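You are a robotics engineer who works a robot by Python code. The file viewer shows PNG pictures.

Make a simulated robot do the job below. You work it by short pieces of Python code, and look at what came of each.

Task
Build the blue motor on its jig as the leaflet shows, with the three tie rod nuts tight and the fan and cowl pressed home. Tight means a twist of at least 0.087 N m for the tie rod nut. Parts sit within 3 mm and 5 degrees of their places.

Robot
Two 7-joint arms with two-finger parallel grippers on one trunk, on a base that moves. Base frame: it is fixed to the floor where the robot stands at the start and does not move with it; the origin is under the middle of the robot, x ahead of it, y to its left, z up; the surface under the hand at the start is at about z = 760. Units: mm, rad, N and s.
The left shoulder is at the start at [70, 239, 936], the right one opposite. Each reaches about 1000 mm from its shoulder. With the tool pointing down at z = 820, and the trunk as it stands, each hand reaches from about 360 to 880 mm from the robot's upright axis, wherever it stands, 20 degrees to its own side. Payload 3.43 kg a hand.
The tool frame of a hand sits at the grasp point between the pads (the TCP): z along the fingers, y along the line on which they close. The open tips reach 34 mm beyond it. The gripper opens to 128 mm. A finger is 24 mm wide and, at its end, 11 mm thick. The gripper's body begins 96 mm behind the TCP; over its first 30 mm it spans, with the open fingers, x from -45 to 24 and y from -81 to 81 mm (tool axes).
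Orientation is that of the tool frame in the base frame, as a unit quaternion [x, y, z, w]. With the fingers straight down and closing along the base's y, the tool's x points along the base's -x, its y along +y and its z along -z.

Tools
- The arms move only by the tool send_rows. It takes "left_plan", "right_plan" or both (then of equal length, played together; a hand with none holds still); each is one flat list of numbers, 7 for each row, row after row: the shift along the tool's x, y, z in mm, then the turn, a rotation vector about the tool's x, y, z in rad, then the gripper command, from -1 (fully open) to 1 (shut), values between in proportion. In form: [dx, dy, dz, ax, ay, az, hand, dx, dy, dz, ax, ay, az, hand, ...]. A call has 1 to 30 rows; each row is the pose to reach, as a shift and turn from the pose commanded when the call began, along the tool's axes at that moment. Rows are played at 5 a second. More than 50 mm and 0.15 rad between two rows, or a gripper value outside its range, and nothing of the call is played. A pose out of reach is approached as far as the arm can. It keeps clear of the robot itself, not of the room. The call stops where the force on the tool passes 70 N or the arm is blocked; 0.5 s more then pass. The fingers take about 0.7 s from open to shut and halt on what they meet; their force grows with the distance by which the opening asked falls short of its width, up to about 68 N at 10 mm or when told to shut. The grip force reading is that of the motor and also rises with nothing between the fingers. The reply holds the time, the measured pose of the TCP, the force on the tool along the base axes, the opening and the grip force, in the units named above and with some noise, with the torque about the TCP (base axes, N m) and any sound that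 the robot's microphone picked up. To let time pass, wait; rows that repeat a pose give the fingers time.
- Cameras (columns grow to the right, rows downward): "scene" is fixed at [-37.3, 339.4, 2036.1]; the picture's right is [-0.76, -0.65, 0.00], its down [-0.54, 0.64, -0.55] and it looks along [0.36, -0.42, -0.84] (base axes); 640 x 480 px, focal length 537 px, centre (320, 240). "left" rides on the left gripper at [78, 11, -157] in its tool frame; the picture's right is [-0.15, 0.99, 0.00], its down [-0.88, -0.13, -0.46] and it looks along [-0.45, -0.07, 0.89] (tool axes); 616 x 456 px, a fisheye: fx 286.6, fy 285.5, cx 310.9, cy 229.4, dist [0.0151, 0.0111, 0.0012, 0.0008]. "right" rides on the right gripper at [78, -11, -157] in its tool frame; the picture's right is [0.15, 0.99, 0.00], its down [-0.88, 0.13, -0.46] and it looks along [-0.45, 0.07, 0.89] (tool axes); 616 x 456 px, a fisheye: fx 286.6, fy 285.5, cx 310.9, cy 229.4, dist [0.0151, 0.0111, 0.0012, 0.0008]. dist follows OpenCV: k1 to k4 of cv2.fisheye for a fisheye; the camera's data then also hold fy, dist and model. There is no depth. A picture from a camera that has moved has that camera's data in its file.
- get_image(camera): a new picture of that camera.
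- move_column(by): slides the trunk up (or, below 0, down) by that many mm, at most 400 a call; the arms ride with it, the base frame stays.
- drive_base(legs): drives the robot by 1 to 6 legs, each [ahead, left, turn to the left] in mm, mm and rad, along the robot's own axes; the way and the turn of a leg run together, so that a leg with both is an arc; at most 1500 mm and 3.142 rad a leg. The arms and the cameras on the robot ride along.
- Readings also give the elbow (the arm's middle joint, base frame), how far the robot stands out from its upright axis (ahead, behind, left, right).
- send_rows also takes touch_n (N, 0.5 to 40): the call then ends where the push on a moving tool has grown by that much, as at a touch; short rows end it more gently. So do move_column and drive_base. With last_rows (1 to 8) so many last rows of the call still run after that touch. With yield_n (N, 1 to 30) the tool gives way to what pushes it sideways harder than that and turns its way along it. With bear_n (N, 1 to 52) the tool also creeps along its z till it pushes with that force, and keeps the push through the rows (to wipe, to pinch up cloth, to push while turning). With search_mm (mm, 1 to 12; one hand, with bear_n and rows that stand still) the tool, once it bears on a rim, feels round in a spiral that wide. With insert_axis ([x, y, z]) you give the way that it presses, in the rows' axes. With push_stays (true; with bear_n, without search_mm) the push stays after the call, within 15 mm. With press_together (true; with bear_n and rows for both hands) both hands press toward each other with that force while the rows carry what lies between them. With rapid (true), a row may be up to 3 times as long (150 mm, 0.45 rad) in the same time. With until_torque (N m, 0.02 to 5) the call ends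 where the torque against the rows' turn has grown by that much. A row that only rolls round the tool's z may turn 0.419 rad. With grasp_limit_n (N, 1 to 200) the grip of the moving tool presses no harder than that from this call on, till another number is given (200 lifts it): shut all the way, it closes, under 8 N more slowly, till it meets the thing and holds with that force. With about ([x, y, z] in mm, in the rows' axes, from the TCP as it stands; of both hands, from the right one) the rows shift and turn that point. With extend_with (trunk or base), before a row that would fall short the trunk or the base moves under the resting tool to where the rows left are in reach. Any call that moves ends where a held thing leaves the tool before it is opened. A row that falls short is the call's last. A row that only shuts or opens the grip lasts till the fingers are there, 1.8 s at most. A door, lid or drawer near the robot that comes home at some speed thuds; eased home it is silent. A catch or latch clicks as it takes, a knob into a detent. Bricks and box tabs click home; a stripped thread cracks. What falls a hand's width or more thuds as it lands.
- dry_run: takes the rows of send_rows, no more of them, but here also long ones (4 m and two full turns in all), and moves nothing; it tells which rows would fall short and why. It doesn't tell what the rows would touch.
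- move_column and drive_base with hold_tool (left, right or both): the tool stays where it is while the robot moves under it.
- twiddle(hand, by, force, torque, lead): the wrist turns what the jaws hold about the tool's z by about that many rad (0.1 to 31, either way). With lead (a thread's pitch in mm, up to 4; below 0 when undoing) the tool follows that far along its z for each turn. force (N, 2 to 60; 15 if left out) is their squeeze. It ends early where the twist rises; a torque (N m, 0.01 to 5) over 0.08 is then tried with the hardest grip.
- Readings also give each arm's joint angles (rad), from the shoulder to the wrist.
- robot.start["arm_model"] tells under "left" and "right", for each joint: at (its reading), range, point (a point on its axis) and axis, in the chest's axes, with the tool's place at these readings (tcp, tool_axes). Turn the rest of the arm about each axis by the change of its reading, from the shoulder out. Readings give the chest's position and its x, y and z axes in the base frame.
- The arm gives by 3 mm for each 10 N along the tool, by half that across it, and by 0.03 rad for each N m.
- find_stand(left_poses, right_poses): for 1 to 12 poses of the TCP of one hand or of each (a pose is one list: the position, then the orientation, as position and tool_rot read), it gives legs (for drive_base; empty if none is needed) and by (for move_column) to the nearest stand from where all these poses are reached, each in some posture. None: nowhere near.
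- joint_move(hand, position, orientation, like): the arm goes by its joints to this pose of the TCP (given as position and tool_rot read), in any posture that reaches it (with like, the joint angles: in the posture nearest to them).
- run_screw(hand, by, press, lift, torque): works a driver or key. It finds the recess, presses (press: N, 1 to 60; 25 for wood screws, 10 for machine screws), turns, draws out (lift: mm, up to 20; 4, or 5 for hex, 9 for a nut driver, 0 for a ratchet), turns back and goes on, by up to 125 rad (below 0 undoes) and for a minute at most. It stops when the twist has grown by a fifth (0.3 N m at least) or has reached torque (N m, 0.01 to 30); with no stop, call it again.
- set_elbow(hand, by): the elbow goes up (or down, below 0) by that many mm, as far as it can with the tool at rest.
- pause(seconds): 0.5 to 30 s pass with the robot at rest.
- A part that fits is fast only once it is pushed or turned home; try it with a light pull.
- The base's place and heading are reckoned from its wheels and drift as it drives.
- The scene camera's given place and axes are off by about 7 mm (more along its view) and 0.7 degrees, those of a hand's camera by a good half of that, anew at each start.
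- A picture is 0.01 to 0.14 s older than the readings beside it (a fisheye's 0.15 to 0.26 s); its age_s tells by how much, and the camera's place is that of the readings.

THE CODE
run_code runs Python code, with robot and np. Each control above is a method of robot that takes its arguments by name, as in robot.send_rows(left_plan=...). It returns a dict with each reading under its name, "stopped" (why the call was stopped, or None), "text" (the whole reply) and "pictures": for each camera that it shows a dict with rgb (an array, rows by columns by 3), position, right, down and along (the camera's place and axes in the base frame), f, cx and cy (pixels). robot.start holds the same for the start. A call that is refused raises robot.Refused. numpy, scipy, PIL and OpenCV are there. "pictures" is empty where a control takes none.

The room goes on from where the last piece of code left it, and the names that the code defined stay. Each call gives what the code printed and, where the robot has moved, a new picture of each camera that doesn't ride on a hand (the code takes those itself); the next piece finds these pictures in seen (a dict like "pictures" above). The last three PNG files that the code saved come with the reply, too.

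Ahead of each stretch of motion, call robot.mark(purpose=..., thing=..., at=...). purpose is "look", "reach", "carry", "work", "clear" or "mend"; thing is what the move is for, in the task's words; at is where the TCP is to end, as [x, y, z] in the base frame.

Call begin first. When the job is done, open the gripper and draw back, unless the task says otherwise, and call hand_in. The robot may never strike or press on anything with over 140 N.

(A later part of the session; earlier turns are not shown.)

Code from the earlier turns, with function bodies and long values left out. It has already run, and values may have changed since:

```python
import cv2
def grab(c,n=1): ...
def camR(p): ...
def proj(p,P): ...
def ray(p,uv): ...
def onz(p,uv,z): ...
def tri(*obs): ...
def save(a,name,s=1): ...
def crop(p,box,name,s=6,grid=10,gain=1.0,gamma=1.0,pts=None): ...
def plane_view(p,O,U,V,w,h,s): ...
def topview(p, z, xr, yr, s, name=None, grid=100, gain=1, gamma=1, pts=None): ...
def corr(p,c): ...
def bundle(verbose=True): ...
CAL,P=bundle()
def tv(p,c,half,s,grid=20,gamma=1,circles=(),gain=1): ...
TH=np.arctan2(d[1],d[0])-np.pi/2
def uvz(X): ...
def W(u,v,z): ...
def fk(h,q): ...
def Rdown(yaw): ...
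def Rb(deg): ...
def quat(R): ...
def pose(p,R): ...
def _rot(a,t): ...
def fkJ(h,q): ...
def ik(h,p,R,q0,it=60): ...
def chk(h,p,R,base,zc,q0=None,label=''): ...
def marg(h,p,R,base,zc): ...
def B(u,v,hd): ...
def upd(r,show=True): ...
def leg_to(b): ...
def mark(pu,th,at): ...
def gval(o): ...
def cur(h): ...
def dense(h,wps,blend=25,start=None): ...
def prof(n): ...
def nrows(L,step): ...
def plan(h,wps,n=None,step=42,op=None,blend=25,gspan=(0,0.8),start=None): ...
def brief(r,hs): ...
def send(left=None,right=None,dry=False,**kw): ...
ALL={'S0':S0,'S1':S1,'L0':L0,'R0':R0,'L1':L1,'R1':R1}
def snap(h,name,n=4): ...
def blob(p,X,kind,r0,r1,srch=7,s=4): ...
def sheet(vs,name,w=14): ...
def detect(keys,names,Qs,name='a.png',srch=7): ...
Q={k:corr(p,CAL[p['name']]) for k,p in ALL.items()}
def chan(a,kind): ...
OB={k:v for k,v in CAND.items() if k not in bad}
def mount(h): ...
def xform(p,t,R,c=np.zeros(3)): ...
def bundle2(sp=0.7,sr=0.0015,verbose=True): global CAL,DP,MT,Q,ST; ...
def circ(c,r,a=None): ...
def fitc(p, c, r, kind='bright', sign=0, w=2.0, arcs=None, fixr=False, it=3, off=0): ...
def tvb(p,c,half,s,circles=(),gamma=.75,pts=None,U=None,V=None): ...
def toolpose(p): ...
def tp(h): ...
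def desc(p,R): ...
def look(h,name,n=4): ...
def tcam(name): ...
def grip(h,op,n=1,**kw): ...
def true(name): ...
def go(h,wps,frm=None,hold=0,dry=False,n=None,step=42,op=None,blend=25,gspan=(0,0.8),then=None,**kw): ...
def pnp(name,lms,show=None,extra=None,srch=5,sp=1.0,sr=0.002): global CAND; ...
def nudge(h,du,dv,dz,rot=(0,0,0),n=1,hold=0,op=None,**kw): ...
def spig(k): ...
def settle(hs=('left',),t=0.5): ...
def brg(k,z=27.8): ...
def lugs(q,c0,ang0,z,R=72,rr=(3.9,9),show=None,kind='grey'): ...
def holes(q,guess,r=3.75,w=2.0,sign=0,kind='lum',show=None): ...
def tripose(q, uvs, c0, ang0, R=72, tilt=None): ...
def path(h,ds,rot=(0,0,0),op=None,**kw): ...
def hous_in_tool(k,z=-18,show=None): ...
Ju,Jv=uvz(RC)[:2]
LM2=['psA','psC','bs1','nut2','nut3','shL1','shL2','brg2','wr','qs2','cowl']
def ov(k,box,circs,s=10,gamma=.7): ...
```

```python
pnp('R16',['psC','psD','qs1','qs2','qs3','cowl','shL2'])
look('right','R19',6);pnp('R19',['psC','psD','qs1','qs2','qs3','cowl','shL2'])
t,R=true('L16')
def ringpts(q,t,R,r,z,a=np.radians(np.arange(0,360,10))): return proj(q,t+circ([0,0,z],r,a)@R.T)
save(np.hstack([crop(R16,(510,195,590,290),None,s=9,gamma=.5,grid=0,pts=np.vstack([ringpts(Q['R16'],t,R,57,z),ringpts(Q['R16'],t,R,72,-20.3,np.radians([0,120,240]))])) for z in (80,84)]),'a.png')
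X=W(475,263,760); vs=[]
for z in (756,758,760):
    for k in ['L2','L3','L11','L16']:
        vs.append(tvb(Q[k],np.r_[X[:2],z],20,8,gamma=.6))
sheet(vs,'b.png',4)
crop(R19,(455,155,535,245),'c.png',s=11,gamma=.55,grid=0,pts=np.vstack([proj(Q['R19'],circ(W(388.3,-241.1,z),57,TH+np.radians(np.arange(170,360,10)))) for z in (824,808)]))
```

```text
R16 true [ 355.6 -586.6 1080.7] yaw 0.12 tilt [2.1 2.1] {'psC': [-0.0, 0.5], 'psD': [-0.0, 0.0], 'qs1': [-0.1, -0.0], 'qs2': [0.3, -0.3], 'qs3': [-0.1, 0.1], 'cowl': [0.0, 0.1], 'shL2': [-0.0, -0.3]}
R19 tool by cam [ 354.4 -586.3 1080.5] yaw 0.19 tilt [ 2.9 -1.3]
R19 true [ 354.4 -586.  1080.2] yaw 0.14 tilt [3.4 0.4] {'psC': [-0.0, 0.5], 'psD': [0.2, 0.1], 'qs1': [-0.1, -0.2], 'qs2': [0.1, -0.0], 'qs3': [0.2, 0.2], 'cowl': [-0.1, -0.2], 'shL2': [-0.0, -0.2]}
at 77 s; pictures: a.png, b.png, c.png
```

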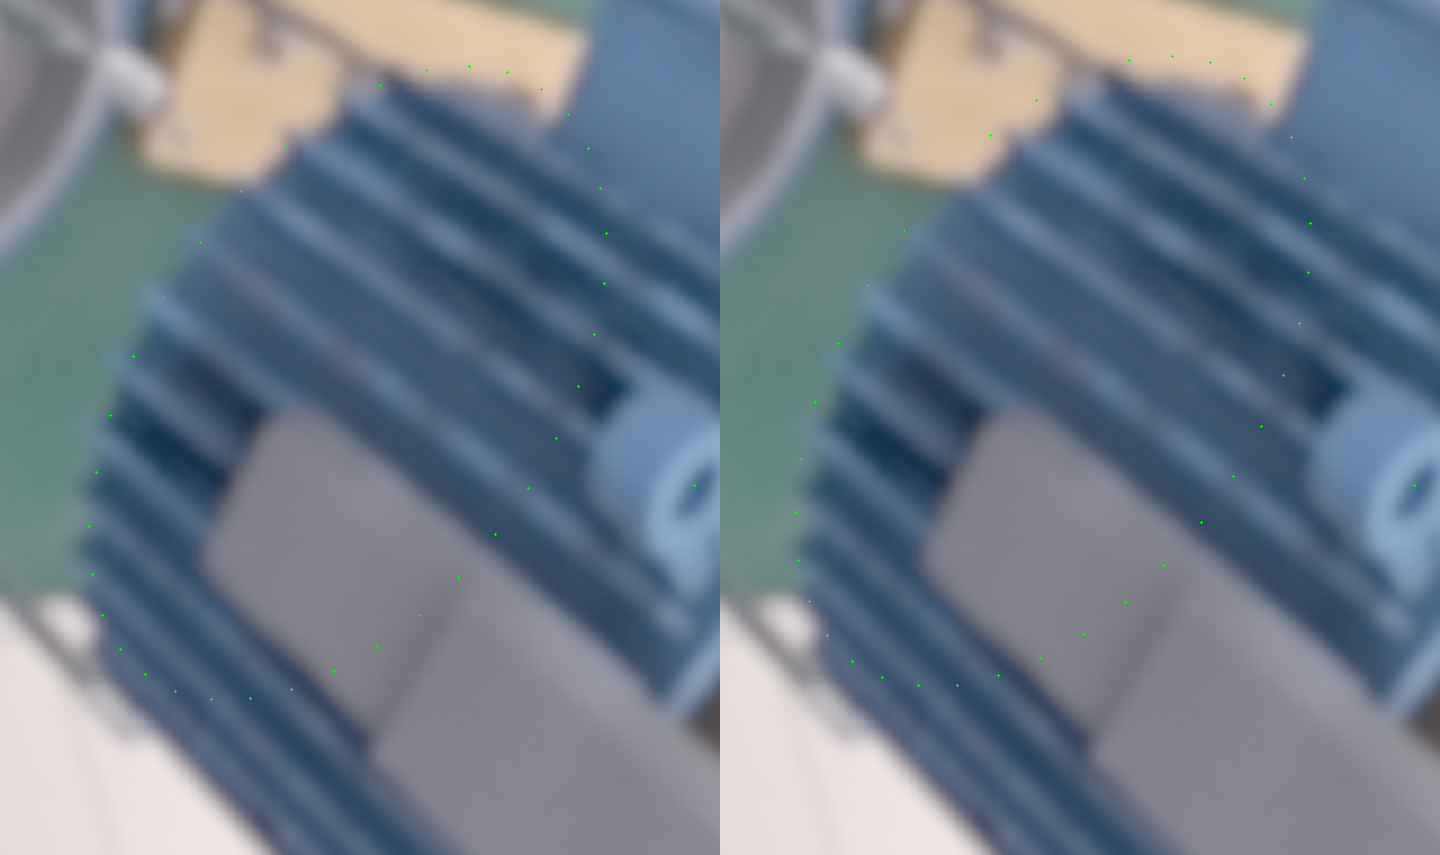

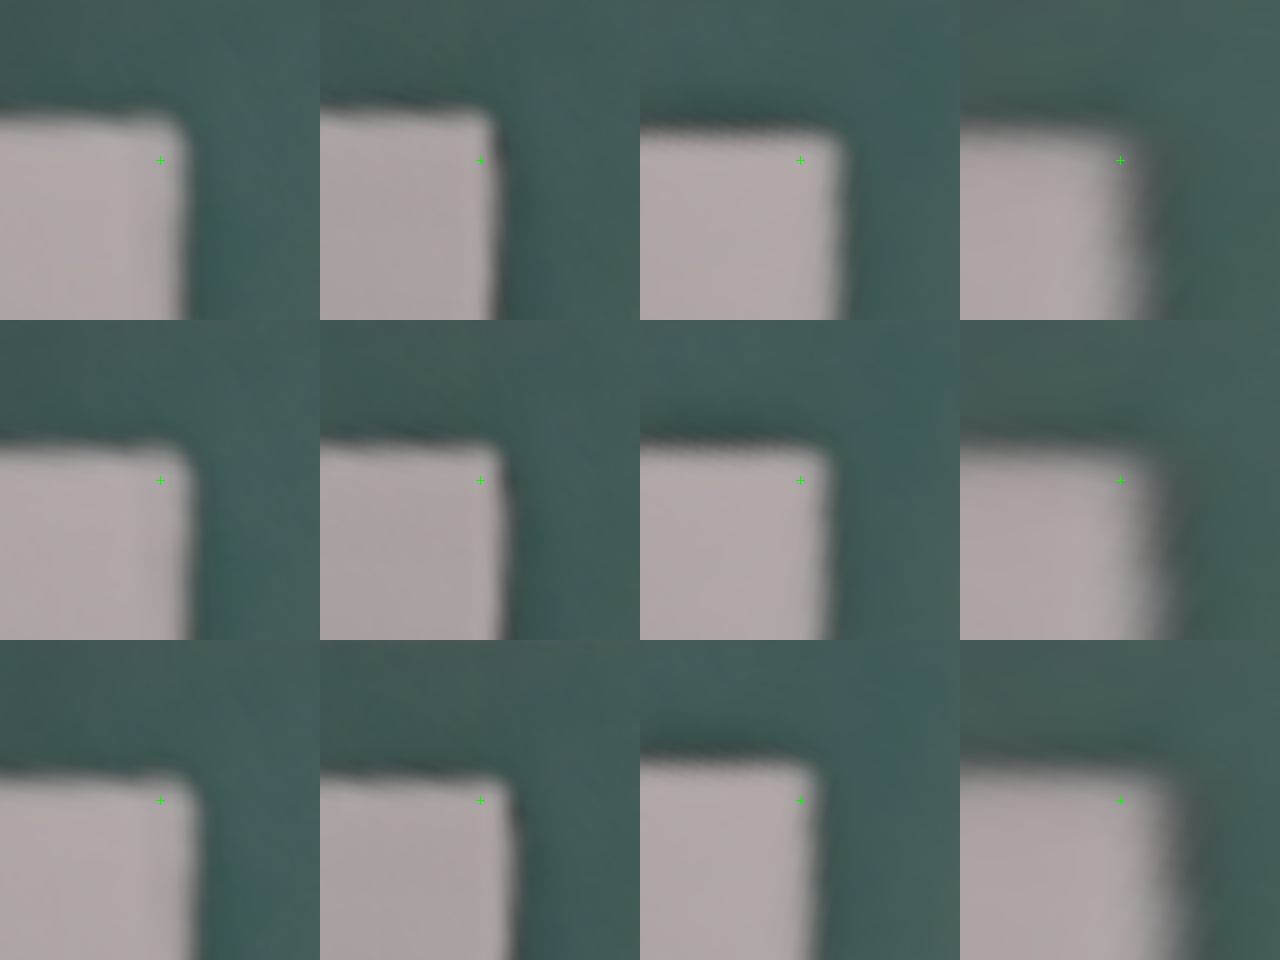

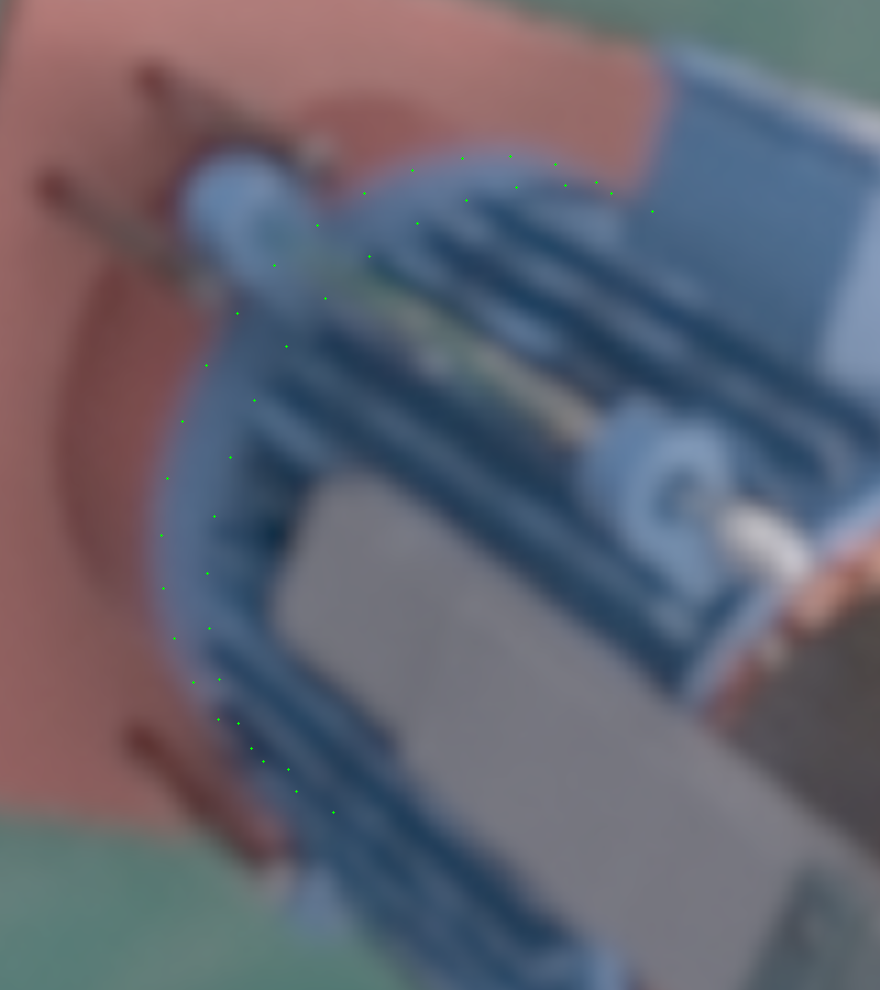

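```python
mark('clear','stator housing',W(388,-242,1010))
path('left',[(0,0,-1.5,0),(0,0,-1.5,128),(0,0,-1.5,128)])
path('left',[(0,0.3,dz) for dz in (5,12,22,34,48,62,76,88,96)],touch_n=15)
look('left','L20',4); pnp('L20',LM2,sp=1.5,sr=0.003); save(L20['rgb'],'a.png',2)
save(tvb(Q['L20'],W(Ju,Jv,932.3),90,6,(50,56.5),gamma=.6),'b.png')
```

```text
t 78.0 stopped: None
  left uvz [ 387.  -243.   899.9] yaw 179.93 tilt(u,v mrad) [-4.  -0.6] F [0.3 0.1 0.6] T [ 0.01 -0.02  0.01] open 128.3 grip 0.1 q [ 1.56 -0.06 -1.66  1.76  1.54 -1.48 -1.33] elb [ 434.   96. 1165.]
   left_mean force : [0.03, -0.22, 0.36]
   right_mean force : [0.03, 0.13, 0.11]
   left joints allow a turn about the tool's z of : [1.571, -4.363]
t 82.8 stopped: None
  left uvz [ 385.7 -241.2  996. ] yaw 179.93 tilt(u,v mrad) [-4.  -0.6] F [ 0.9 -0.1  0.3] T [0.04 0.03 0.04] open 128.3 grip 0.1 q [ 1.68 -0.05 -1.52  1.75  1.69 -1.59 -1.34] elb [ 428.   99. 1223.]
   left joints allow a turn about the tool's z of : [1.571, -4.712]
L20 tool by cam [ 385.3 -238.9  996.2] yaw 179.88 tilt [-3.5  0.3]
L20 true [ 387.4 -241.1  996.1] yaw 179.95 tilt [-1.2 -0.7] {'psA': [0.1, -0.1], 'psC': [-0.1, 0.2], 'bs1': [0.3, -0.1], 'nut2': [-0.1, 0.1], 'nut3': [-0.2, 0.0], 'shL1': [0.1, -0.0], 'shL2': [0.1, -0.1], 'brg2': [0.1, 0.1], 'wr': [-0.1, -0.1], 'qs2': [0.0, -0.1], 'cowl': [-0.2, -0.0]}
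at 83 s; pictures: scene, a.png, b.png
```

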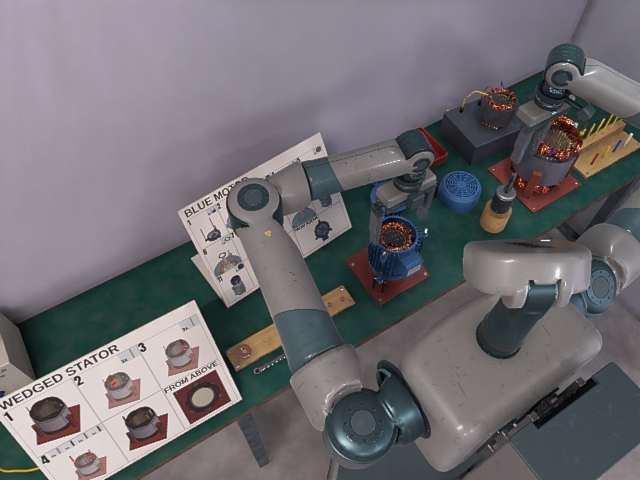

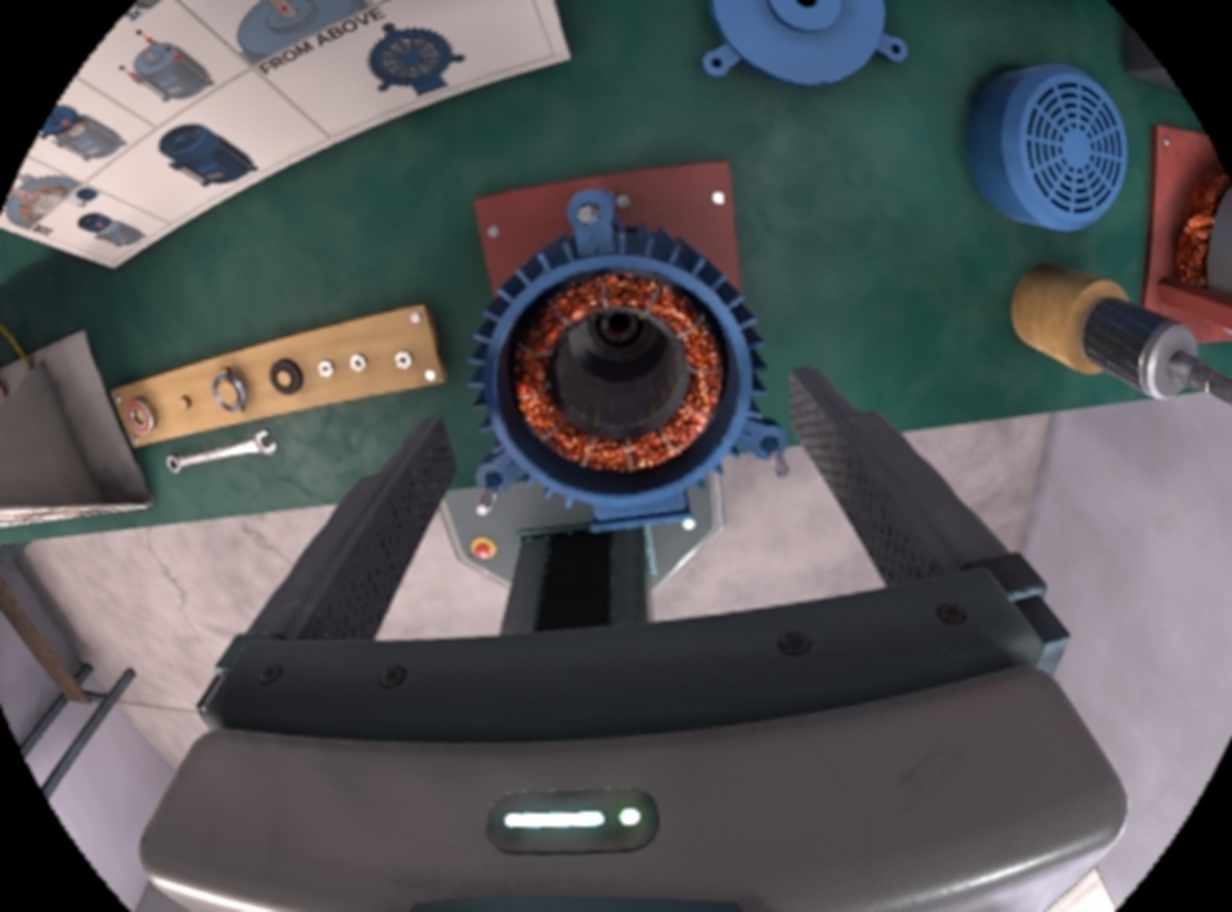

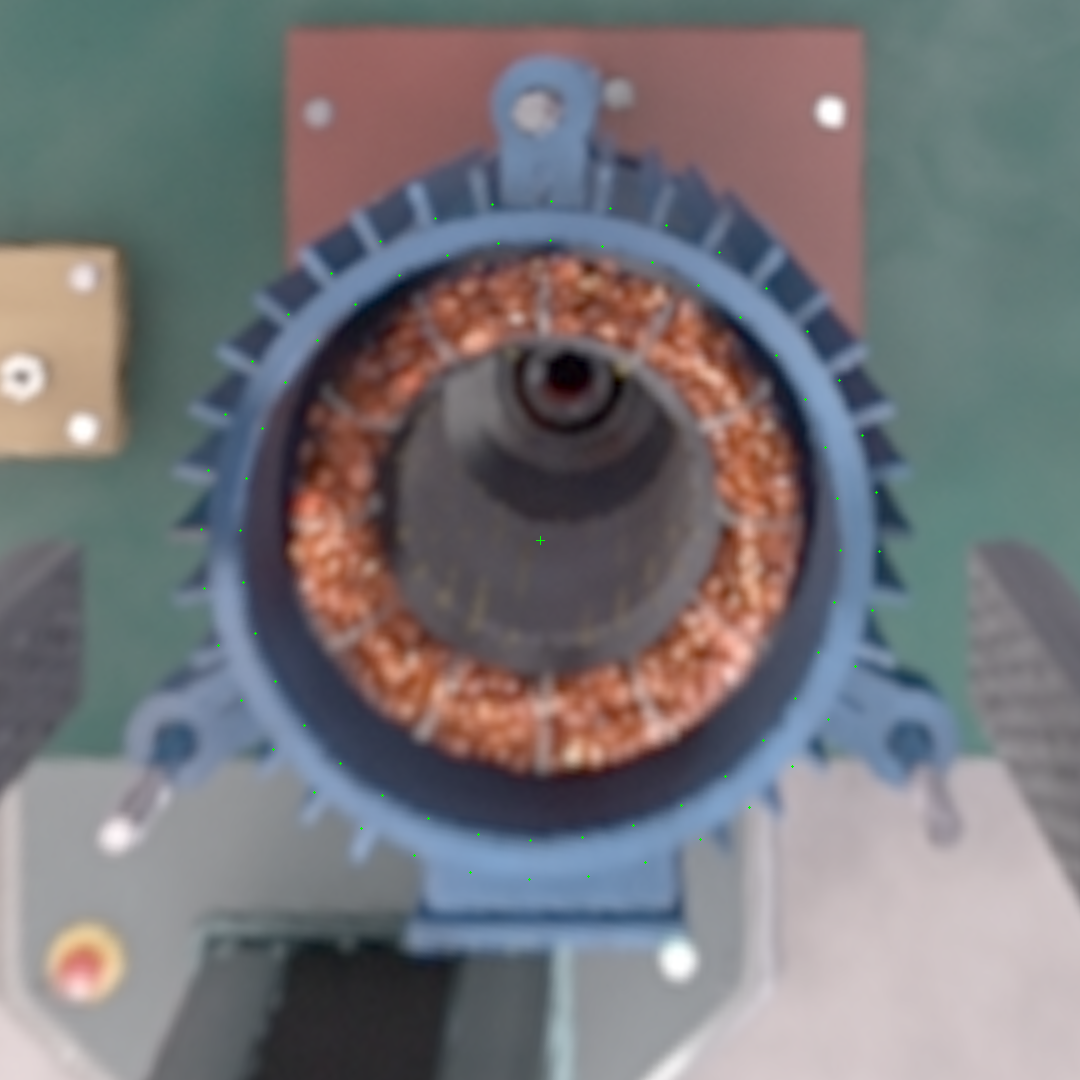

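```python
for z in (927,928.5,930,932):
    c,r,e,E=fitc(Q['L20'],W(Ju,Jv,z),49.5,'lum',1,w=2.5); print(uvz(c),round(r,2),round(e,2))
look('right','R20',6);pnp('R20',['psC','psD','qs1','qs2','qs3','cowl','shL2'])
save(np.hstack([crop(ALL[k],(465,155,575,285),None,s=6,gamma=.6) for k in ('R19','R20')]),'a.png')
X,e=tri((Q['L16'],(597.3,187.3)),(Q['R2'],(307,175.3)),(Q['S1'],(514,174)),(Q['R1'],(197.5,125)),(Q['L1'],(51,91)));print('rotor tip',uvz(X),e); P['rtip']=X
def side(q,X,zr,half,s,gamma=.6,grid=10):
    d=X-q['position']; d[2]=0; d/=np.linalg.norm(d); U=np.array([d[1],-d[0],0])
    a=plane_view(q,np.r_[X[:2],zr[1]]-U*half,U,[0,0,-1],2*half,zr[1]-zr[0],s); a=np.ascontiguousarray((255*(np.clip(a,0,255)/255)**gamma).astype(np.uint8))
    for z in range(int(np.ceil(zr[0]/grid)*grid),int(zr[1]),grid):
        Y=int((zr[1]-z)*s); cv2.putText(a,str(z),(1,Y+4),0,.38,(255,255,0),1); cv2.circle(a,(int(half*s),Y),1,(0,255,0),-1)
    return a
save(np.hstack([side(Q[k],X,(730,1000),42,4) for k in ['L16','L17','S1','L1']]),'b.png')
```

```text
[ 386.2 -241.   927. ] 51.16 0.23
[ 386.7 -241.1  928.5] 50.82 0.25
[ 387.3 -241.2  930. ] 50.48 0.23
[ 388.  -241.3  932. ] 50.02 0.24
R20 tool by cam [ 354.4 -585.5 1080.3] yaw 0.24 tilt [2.9 0.7]
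R20 true [ 354.3 -586.  1080.5] yaw 0.15 tilt [3.5 0.6] {'psC': [0.0, 0.4], 'psD': [0.0, 0.0], 'qs1': [-0.1, -0.2], 'qs2': [0.1, 0.2], 'qs3': [0.0, -0.1], 'cowl': [-0.1, -0.1], 'shL2': [-0.1, -0.2]}
rotor tip [ 358.9 -590.5  970.2] [array([ 0.3, -0.7]), array([ 0.6, -0.6]), array([-0.2,  0.8]), array([0.1, 0.3]), array([-0.8,  0.4])]
at 83 s; pictures: a.png, b.png
```

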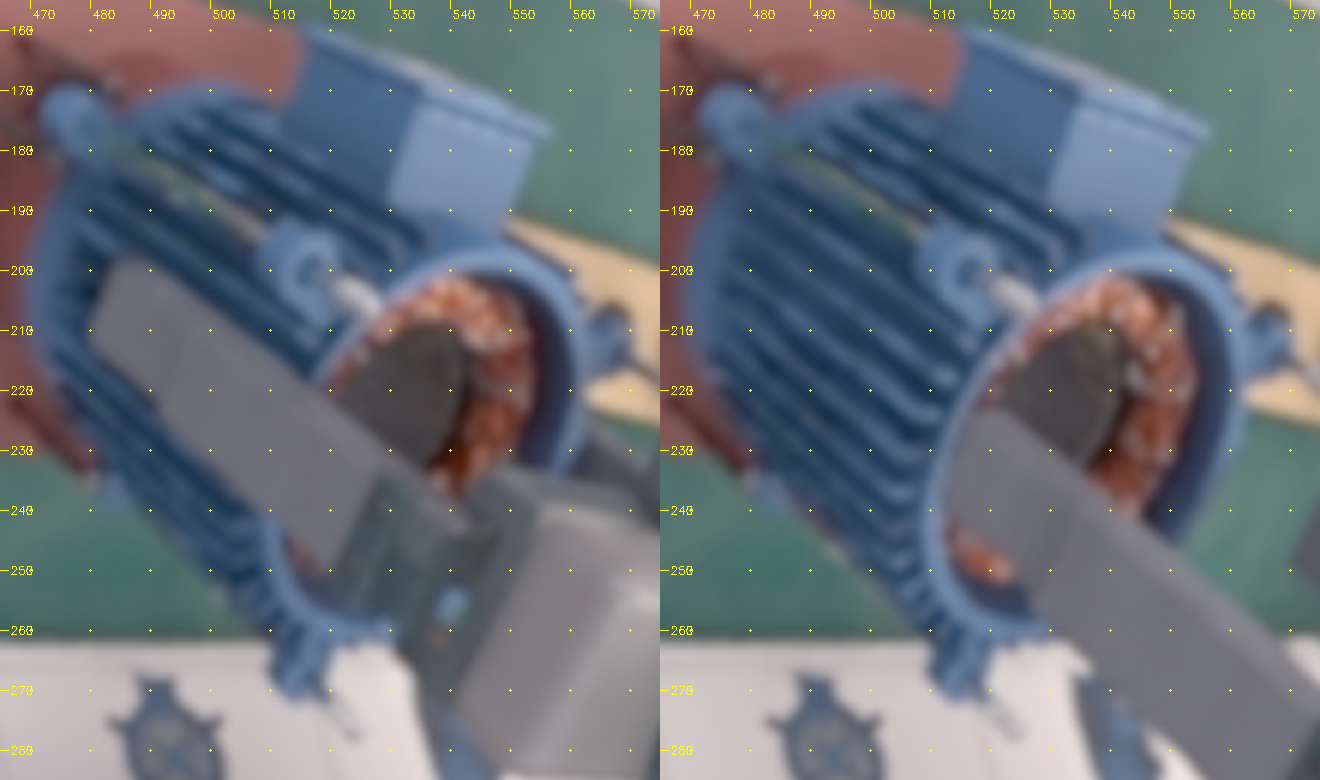

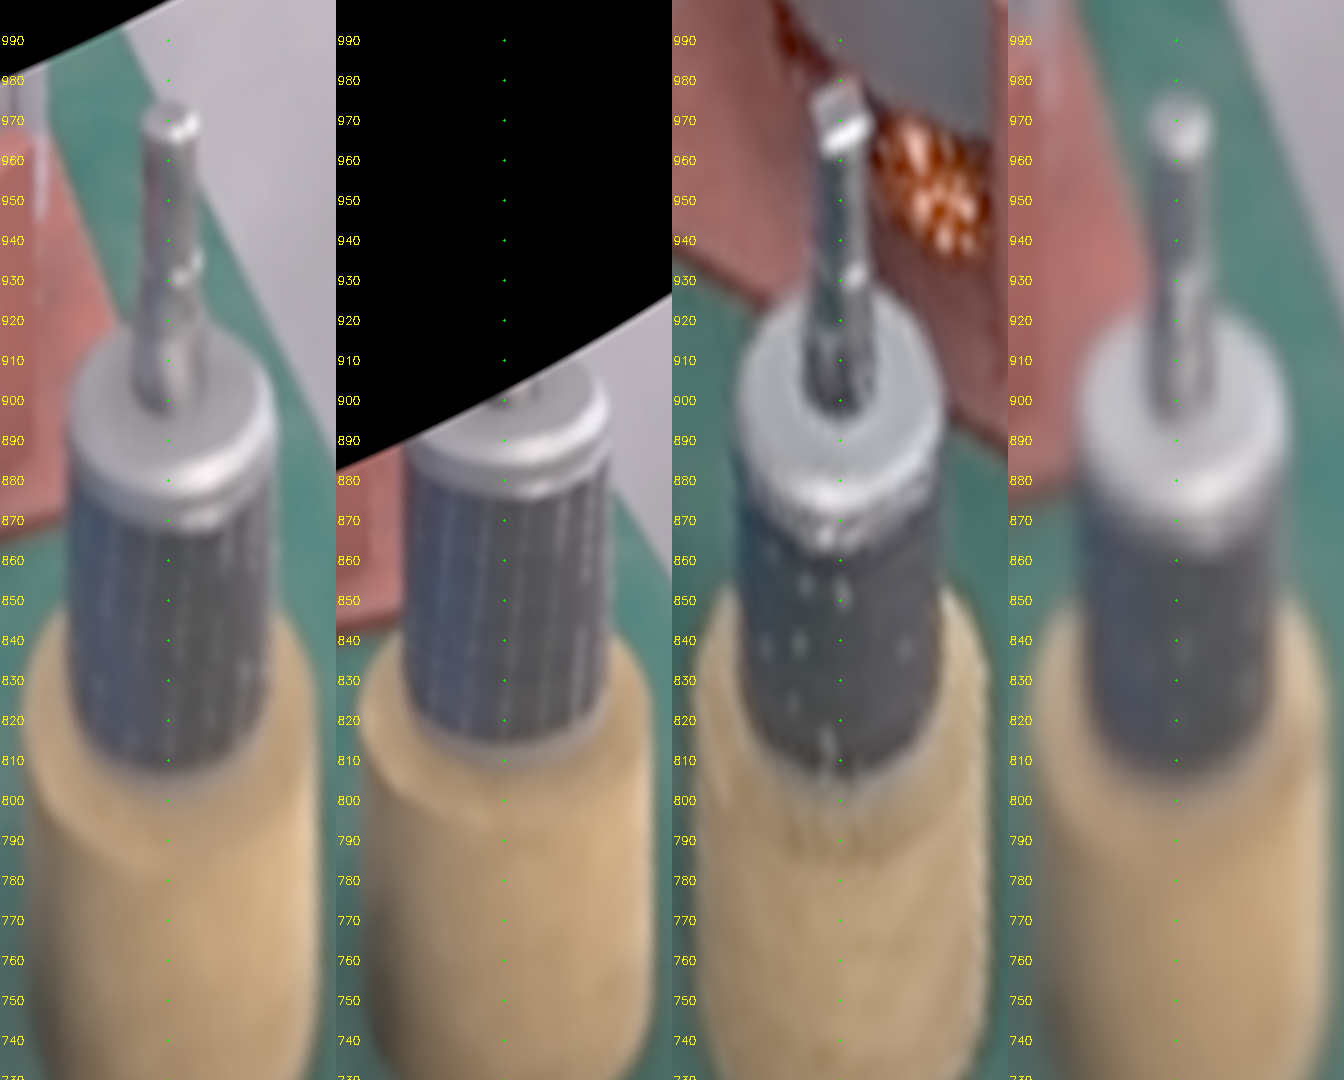

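```python
for k in [k for k in OB if k[0] in ('L9','L10','L18','L19','R16','R17','R19')]: del OB[k]
OB['L20','rod1']=tuple(proj(Q['L20'],W(Ju+(540-111)/6,Jv+(540-535)/6,932.3))[0]);OB['L20','rod2']=tuple(proj(Q['L20'],W(Ju+(540-833)/6,Jv+(540-116)/6,932.3))[0]);OB['L20','rod3']=tuple(proj(Q['L20'],W(Ju+(540-827)/6,Jv+(540-944)/6,932.3))[0])
bundle2(sp=1.0,sr=0.002)
vs=[]
for k in ['R2','R20','L16','L20','S1','R1']:
    c,r,e,E=fitc(Q[k],W(359,-590,898.5),25,'lum',-1,w=3,arcs=[(-100,100)],off=np.arctan2(*(P['rtip']-Q[k]['position'])[1::-1])); print(k,uvz(c),r,e); vs.append(tvb(Q[k],c,40,5,pts=E))
sheet(vs,'a.png',3)
save(np.hstack([tvb(Q[k],W(359,-590,970),14,16,(6.5,)) for k in ['R2','R20','L16']]),'b.png')
```

```text
rms 0.17093916636891465 stand [ 0.117 -0.173 -0.001 -0.    -0.    -0.   ] fing [-0.441  0.021]
left [  77.297   11.986 -157.395] -> [  80.838   14.031 -155.955] [-2.732  1.104 -4.893]
right [  78.497  -11.011 -156.453] -> [  73.982  -12.935 -158.562] [ 0.144 -1.341  4.953]
L0 [ 0.1  0.3 -0.3] [ 1.3 -0.6 -0.1] tcp-cam [ 0.2 -0.4 -0.5]
L1 [ 0.6  0.1 -0.1] [-0.2 -0.1 -0.5] tcp-cam [-1.9 -2.9 -0.2]
L11 [-0.4  0.7 -0.6] [ 0.8  0.6 -1.1] tcp-cam [-0.9 -2.1 -1. ]
L12 [-0.3 -0.2  1. ] [-0.3 -0.2  1.3] tcp-cam [-0.3 -1.   0.1]
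L16 [ 0.5 -1.3 -0.5] [-2.  -1.   0.9] tcp-cam [-1.1 -1.4 -0.8]
L17 [ 0.4 -0.7 -0.6] [-0.6 -0.5  0.9] tcp-cam [-0.6 -1.  -0.4]
L2 [-1.1 -0.4 -1.5] [ 0.3  1.2 -1. ] tcp-cam [-1.1 -1.3 -1.2]
L20 [ 1.3 -1.3 -0.3] [-1.1 -1.8  1. ] tcp-cam [ 0.4 -2.1 -0.2]
L3 [ 0.2 -0.1  1.5] [0.1 0.6 0.2] tcp-cam [ 0.6  0.6 -0.8]
L5 [-1.  1.  2.] [-1.4 -2.3 -0.2] tcp-cam [-0.4 -0.5  0.5]
L7 [ 0.3  0.9 -0.4] [-0.1 -0.2 -0. ] tcp-cam [1.  1.7 0.6]
R0 [-0.1 -0.3 -0.6] [-0.6  0.1 -0. ] tcp-cam [ 1.1 -2.  -0.9]
R1 [-0.   0.7  0.8] [ 1.8 -0.5  0.2] tcp-cam [-0.5  0.1  0.6]
R2 [-0.4  0.7 -0.6] [ 1.4  1.4 -1.1] tcp-cam [-0.6 -0.  -0.5]
R20 [-0.  -0.1  0.2] [ 0.2  0.  -1.1] tcp-cam [ 0.1 -1.2  1.1]
{'psA': [452.6, -165.7, 765.4], 'psB': [322.9, -165.6, 765.1], 'psD': [323.0, -315.4, 766.2], 'bs1': [404.6, -97.7, 767.5], 'bs2': [360.9, -97.7, 767.0], 'bs3': [404.5, 235.8, 767.4], 'bs4': [360.9, 235.9, 767.2], 'brg1': [383.0, 144.0, 777.3], 'brg2': [383.2, 204.0, 777.2], 'shL1': [550.4, -448.1, 771.7], 'shL3': [655.2, -381.2, 768.0], 'hL1': [692.9, 434.4, 860.7], 'hL2': [584.1, 495.1, 861.0], 'hL3': [690.9, 559.0, 860.9], 'shH': [582.3, -384.6, 785.2], 'jigH': [388.1, -240.6, 810.2], 'shL2': [542.6, -324.9, 769.9], 'psC': [453.1, -315.0, 765.2], 'nut1': [377.0, -81.9, 771.7], 'nut2': [382.0, -44.8, 771.7], 'nut3': [383.0, -16.1, 771.8], 'rod1': [460.1, -241.3, 951.4], 'rod2': [351.7, -178.3, 953.2], 'wr': [325.9, 199.4, 764.1], 'pock': [387.8, -240.4, 818.1], 'rod3': [352.0, -302.9, 952.3], 'qs2': [504.8, -721.6, 767.5], 'cowl': [486.1, -567.7, 812.3], 'qs1': [330.2, -722.4, 766.2], 'qs3': [329.5, -896.2, 768.4]}
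big []
R2 [ 358.5 -589.1  898.5] 24.601524637540717 0.1517229848798909
R20 [ 358.8 -589.1  898.5] 24.49022718320824 0.15229069834080278
L16 [ 356.2 -592.4  898.5] 24.698995235475074 0.21416960262006235
L20 [ 357.8 -589.8  898.5] 25.48777886089022 0.7197062949060324
S1 [ 359.7 -592.   898.5] 25.245073136533957 0.2896558359917094
R1 [ 358.3 -591.4  898.5] 24.330008804455844 0.1355650009673237
at 83 s; pictures: a.png, b.png
```

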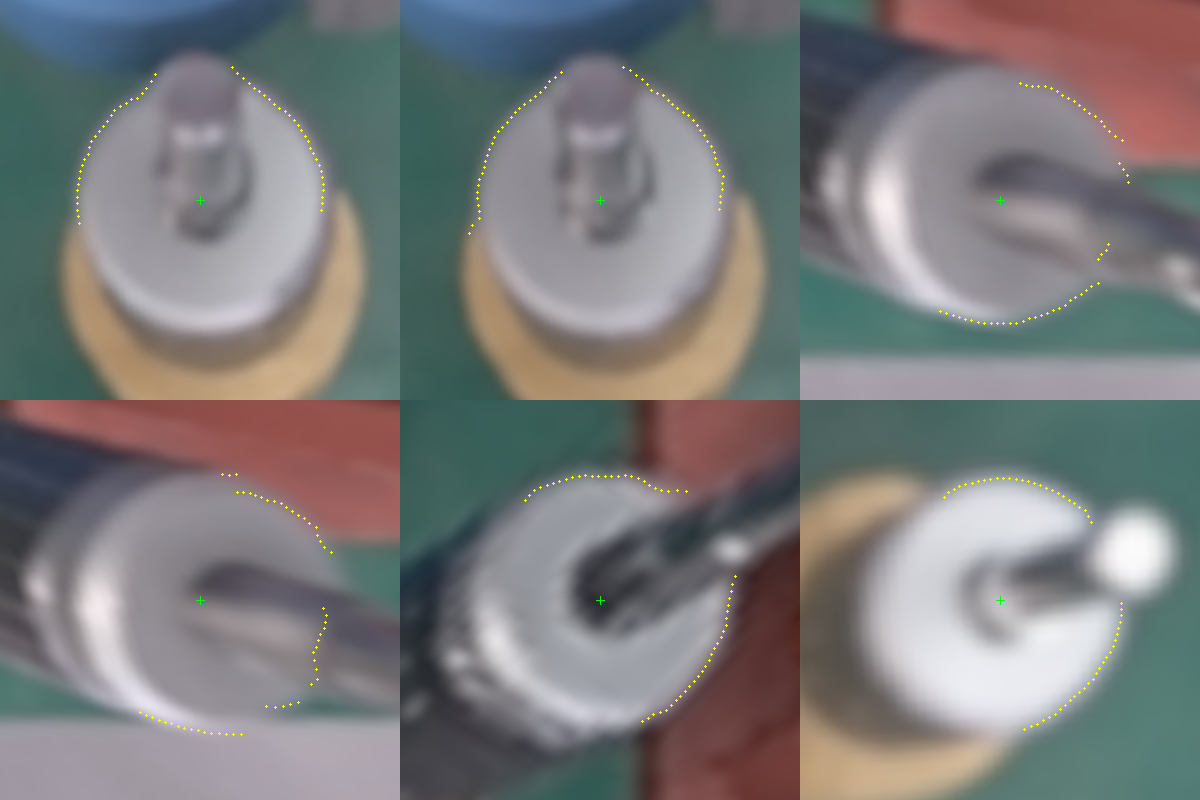

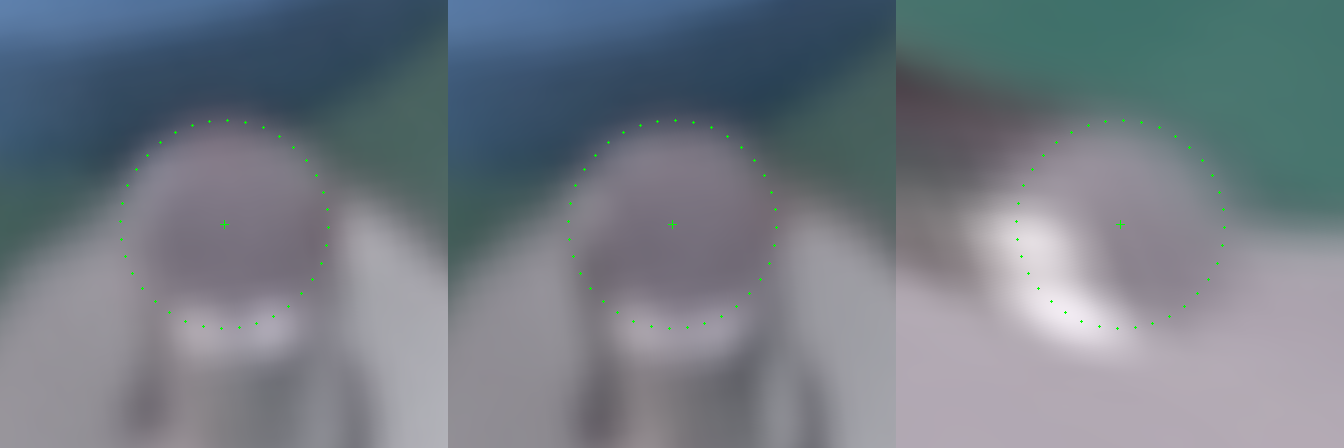

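```python
RC=(P['rod1']+P['rod2']+P['rod3'])/3; Ju,Jv=uvz(RC)[:2]; print(Ju,Jv)
pl=plan('left',[(W(387,-235,1025),Rb(-175)),(W(385,-110,1035),Rb(-90)),(W(383,20,1035),Rb(0))],start=true('L20'),op=46,step=46)
pr=plan('right',[(W(358.2,-589.5,1025),Rb(0)),(W(358.2,-589.5,975.5),Rb(0))],start=true('R20'),n=len(pl),op=26,blend=8)
print(len(pl)); mark('reach','rotor',W(358.2,-589.5,975.5))
send(pl,pr)
RL=['psC','psD','qs1','qs2','qs3','cowl','shL2']
look('right','R21',4);pnp('R21',RL,sp=1.5,sr=0.003);look('left','L21',4); save(R21['rgb'],'a.png',2);save(L21['rgb'],'b.png',2)
```

```text
388.0 -240.8
25
t 88.3 stopped: None
  left uvz [ 382.6   18.6 1036.4] yaw -0.07 tilt(u,v mrad) [2.  0.3] F [-0.5 -1.   0.8] T [0. 0. 0.] open 46.1 grip 0.1 q [ 1.99  0.57 -1.75  2.22  1.88 -1.4   1.58] elb [ 352.  356. 1320.]
  right uvz [ 359.8 -589.5  976.4] yaw 0.06 tilt(u,v mrad) [ 6.2 -1. ] F [ 0.8  0.1 -0.2] T [-0.02  0.03 -0.03] open 24.9 grip 0.1 q [ 2.04  1.51 -1.93  2.13  1.64 -1.65  0.61] elb [  62. -754. 1183.]
   left joints allow a turn about the tool's z of : [4.712, -1.92]
   right joints allow a turn about the tool's z of : [2.269, -3.491]
R21 tool by cam [ 360.  -590.   976.6] yaw 0.15 tilt [ 6.2 -0.8]
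R21 true [ 358.7 -588.8  975.7] yaw 0.18 tilt [ 3.  -1.6] {'psC': [-0.1, -0.3], 'psD': [-0.0, 0.3], 'qs1': [0.2, -0.1], 'qs2': [0.1, -0.1], 'qs3': [-0.2, 0.1], 'cowl': [-0.1, 0.1], 'shL2': [0.2, -0.1]}
L21 tool by cam [ 382.    19.6 1036.5] yaw -0.10 tilt [ 3.1 -1.4]
at 88 s; pictures: scene, a.png, b.png
```

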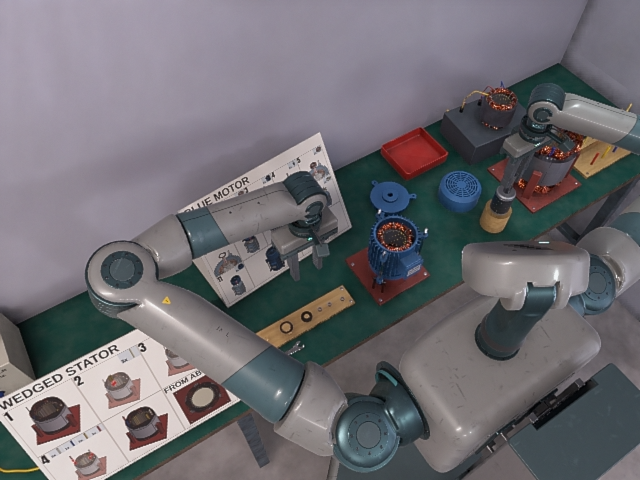

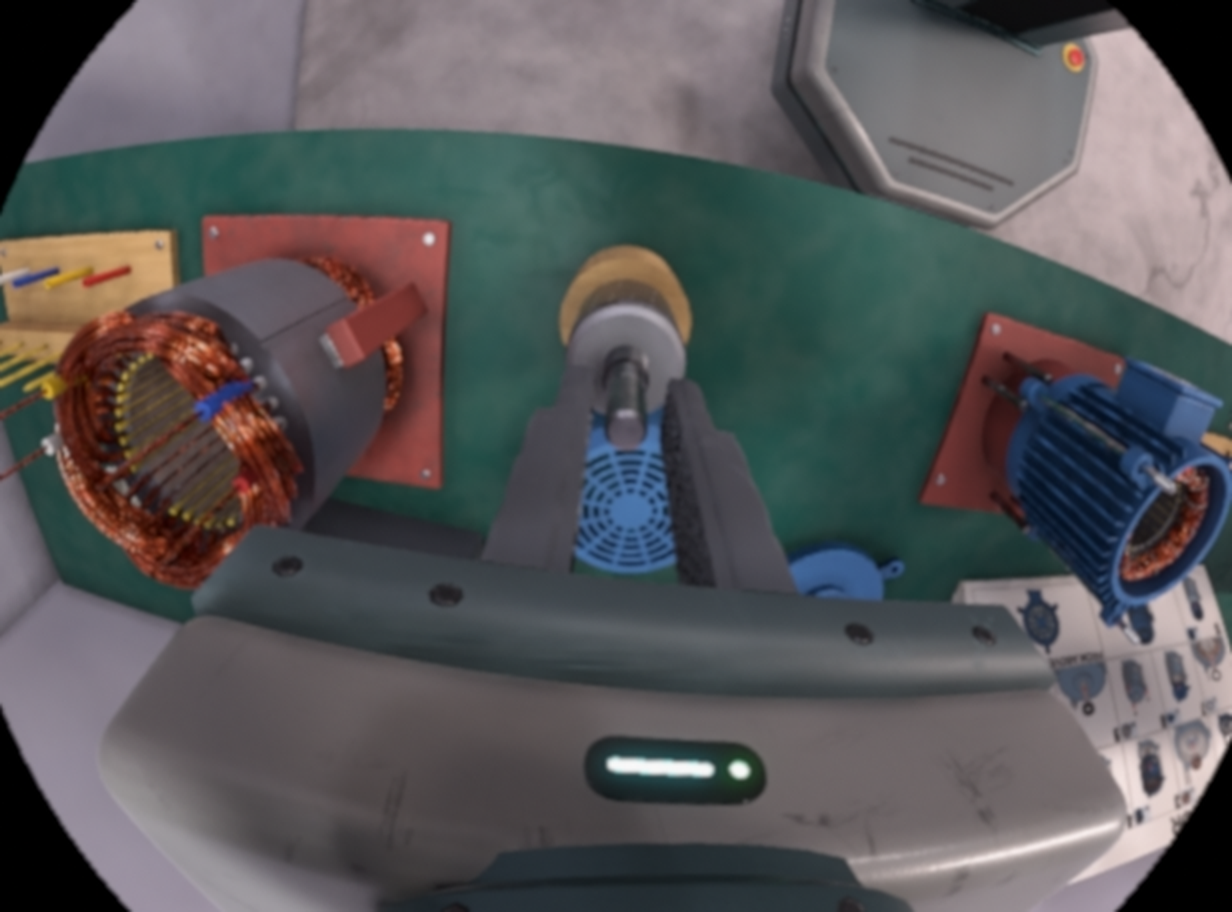

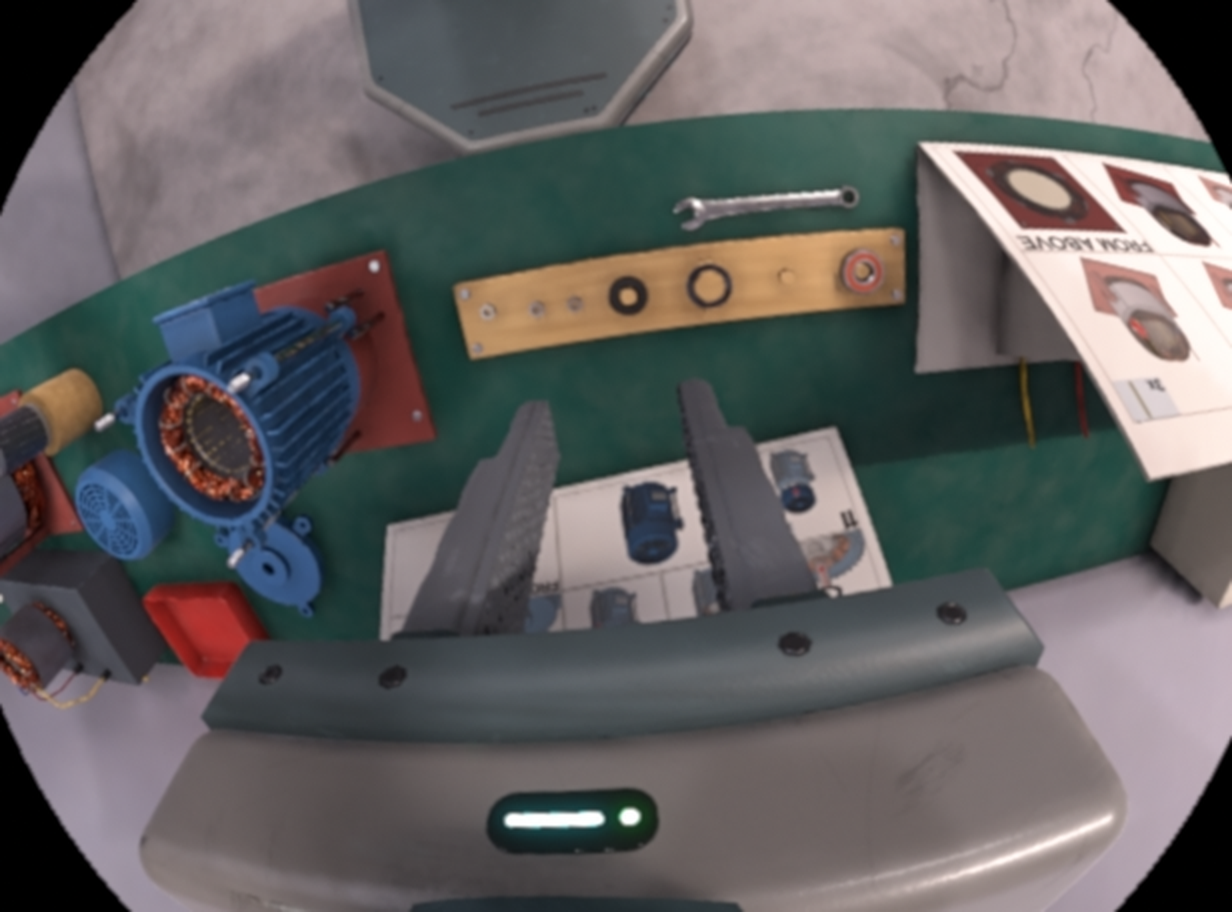

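```python
path('right',[(0,-0.5,0,0)]*3,grasp_limit_n=200)
look('right','R22',6);pnp('R22',RL,sp=1.5,sr=0.003)
save(np.hstack([crop(ALL[k],(270,115,360,240),None,s=8,gamma=.7) for k in ('R21','R22')]),'a.png')
```

```text
t 89.3 stopped: None
  right uvz [ 358.8 -593.2  975.3] yaw 0.29 tilt(u,v mrad) [7.9 1.3] F [1.5 0.3 0.4] T [ 0.07 -0.07 -0.01] open 13.3 grip 67.9 q [ 2.04  1.52 -1.93  2.13  1.65 -1.65  0.61] elb [  60. -757. 1182.]
   left_mean force : [0.38, -0.03, 0.37]
   right_mean force : [1.13, -1.06, 0.62]
   right joints allow a turn about the tool's z of : [2.269, -3.491]
R22 tool by cam [ 358.1 -591.   975.7] yaw 0.27 tilt [5.6 2.6]
R22 true [ 358.7 -590.5  975. ] yaw 0.18 tilt [3.  3.3] {'psC': [-0.2, -0.1], 'psD': [0.1, 0.3], 'qs1': [0.2, -0.1], 'qs2': [0.6, -0.6], 'qs3': [-0.4, 0.1], 'cowl': [-0.6, 0.3], 'shL2': [0.2, -0.2]}
at 89 s; pictures: scene, a.png
```

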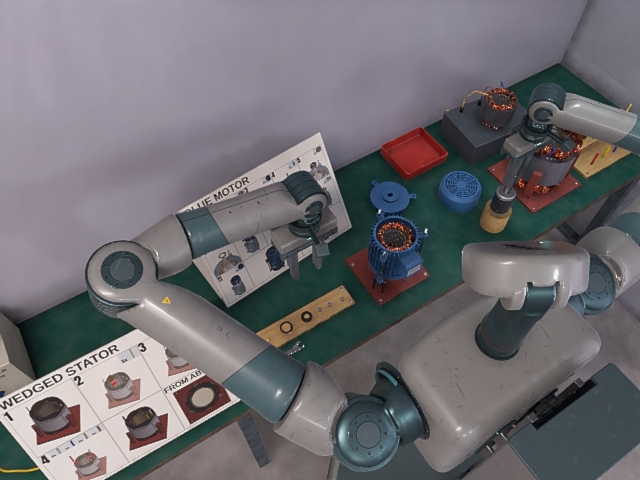

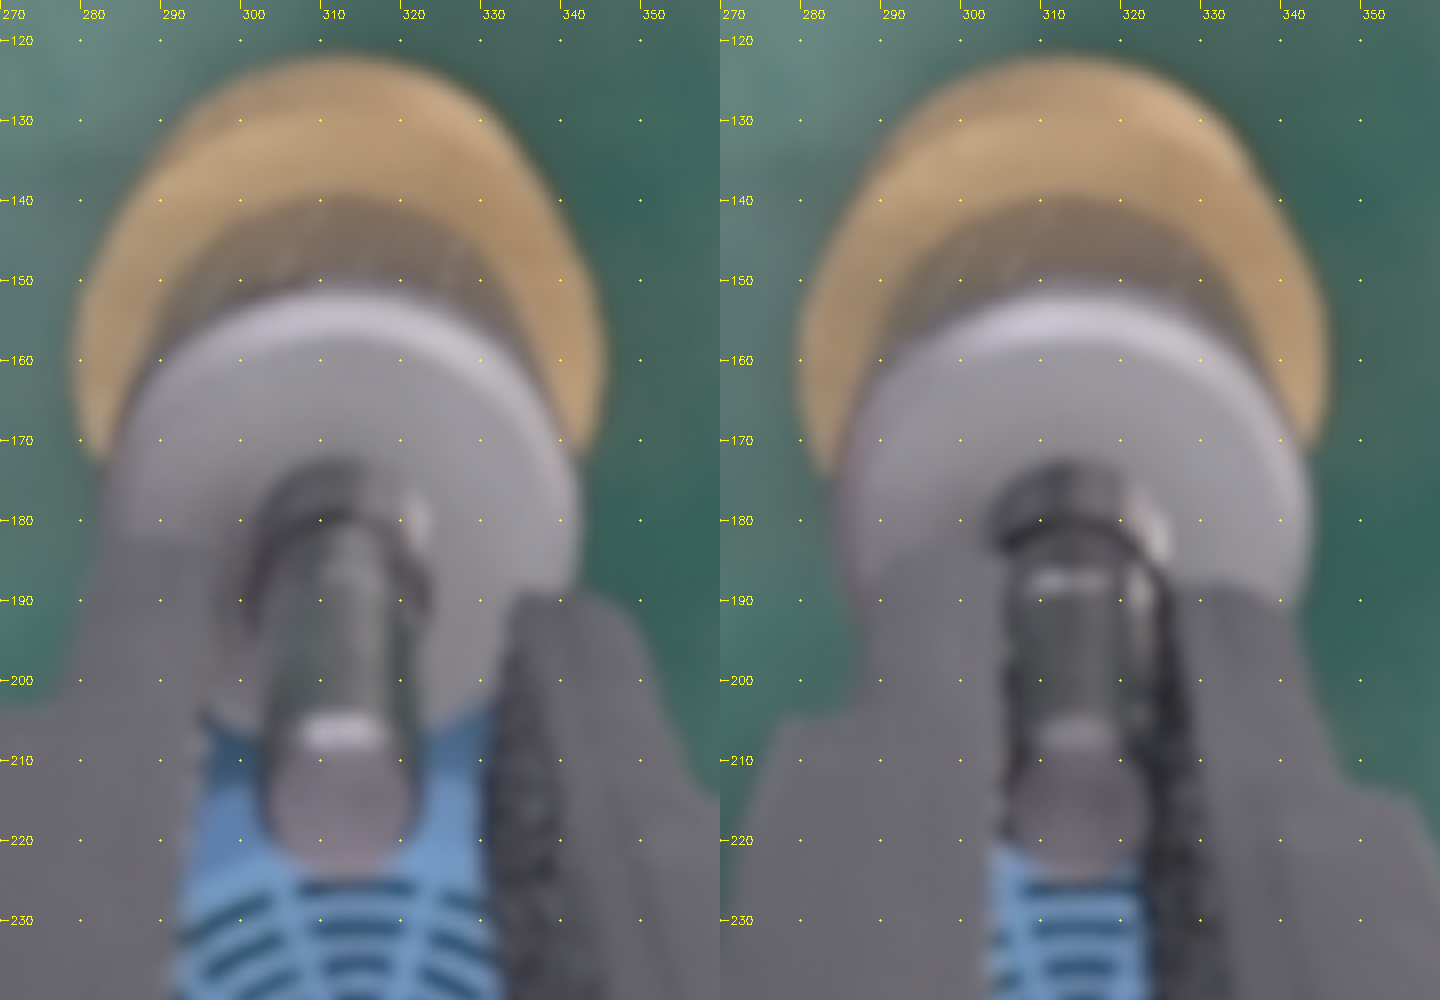

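```python
wp=[(W(358.7,-590,1075),Rb(0)),(W(362,-560,1185),Rb(0)),(W(Ju,Jv,1188),Rb(0)),(W(Ju,Jv,1150),Rb(0))]
go('right',wp,frm='R22',step=30,blend=14,dry=True)
```

```text
every row is in reach
at 89 s; pictures: scene
```

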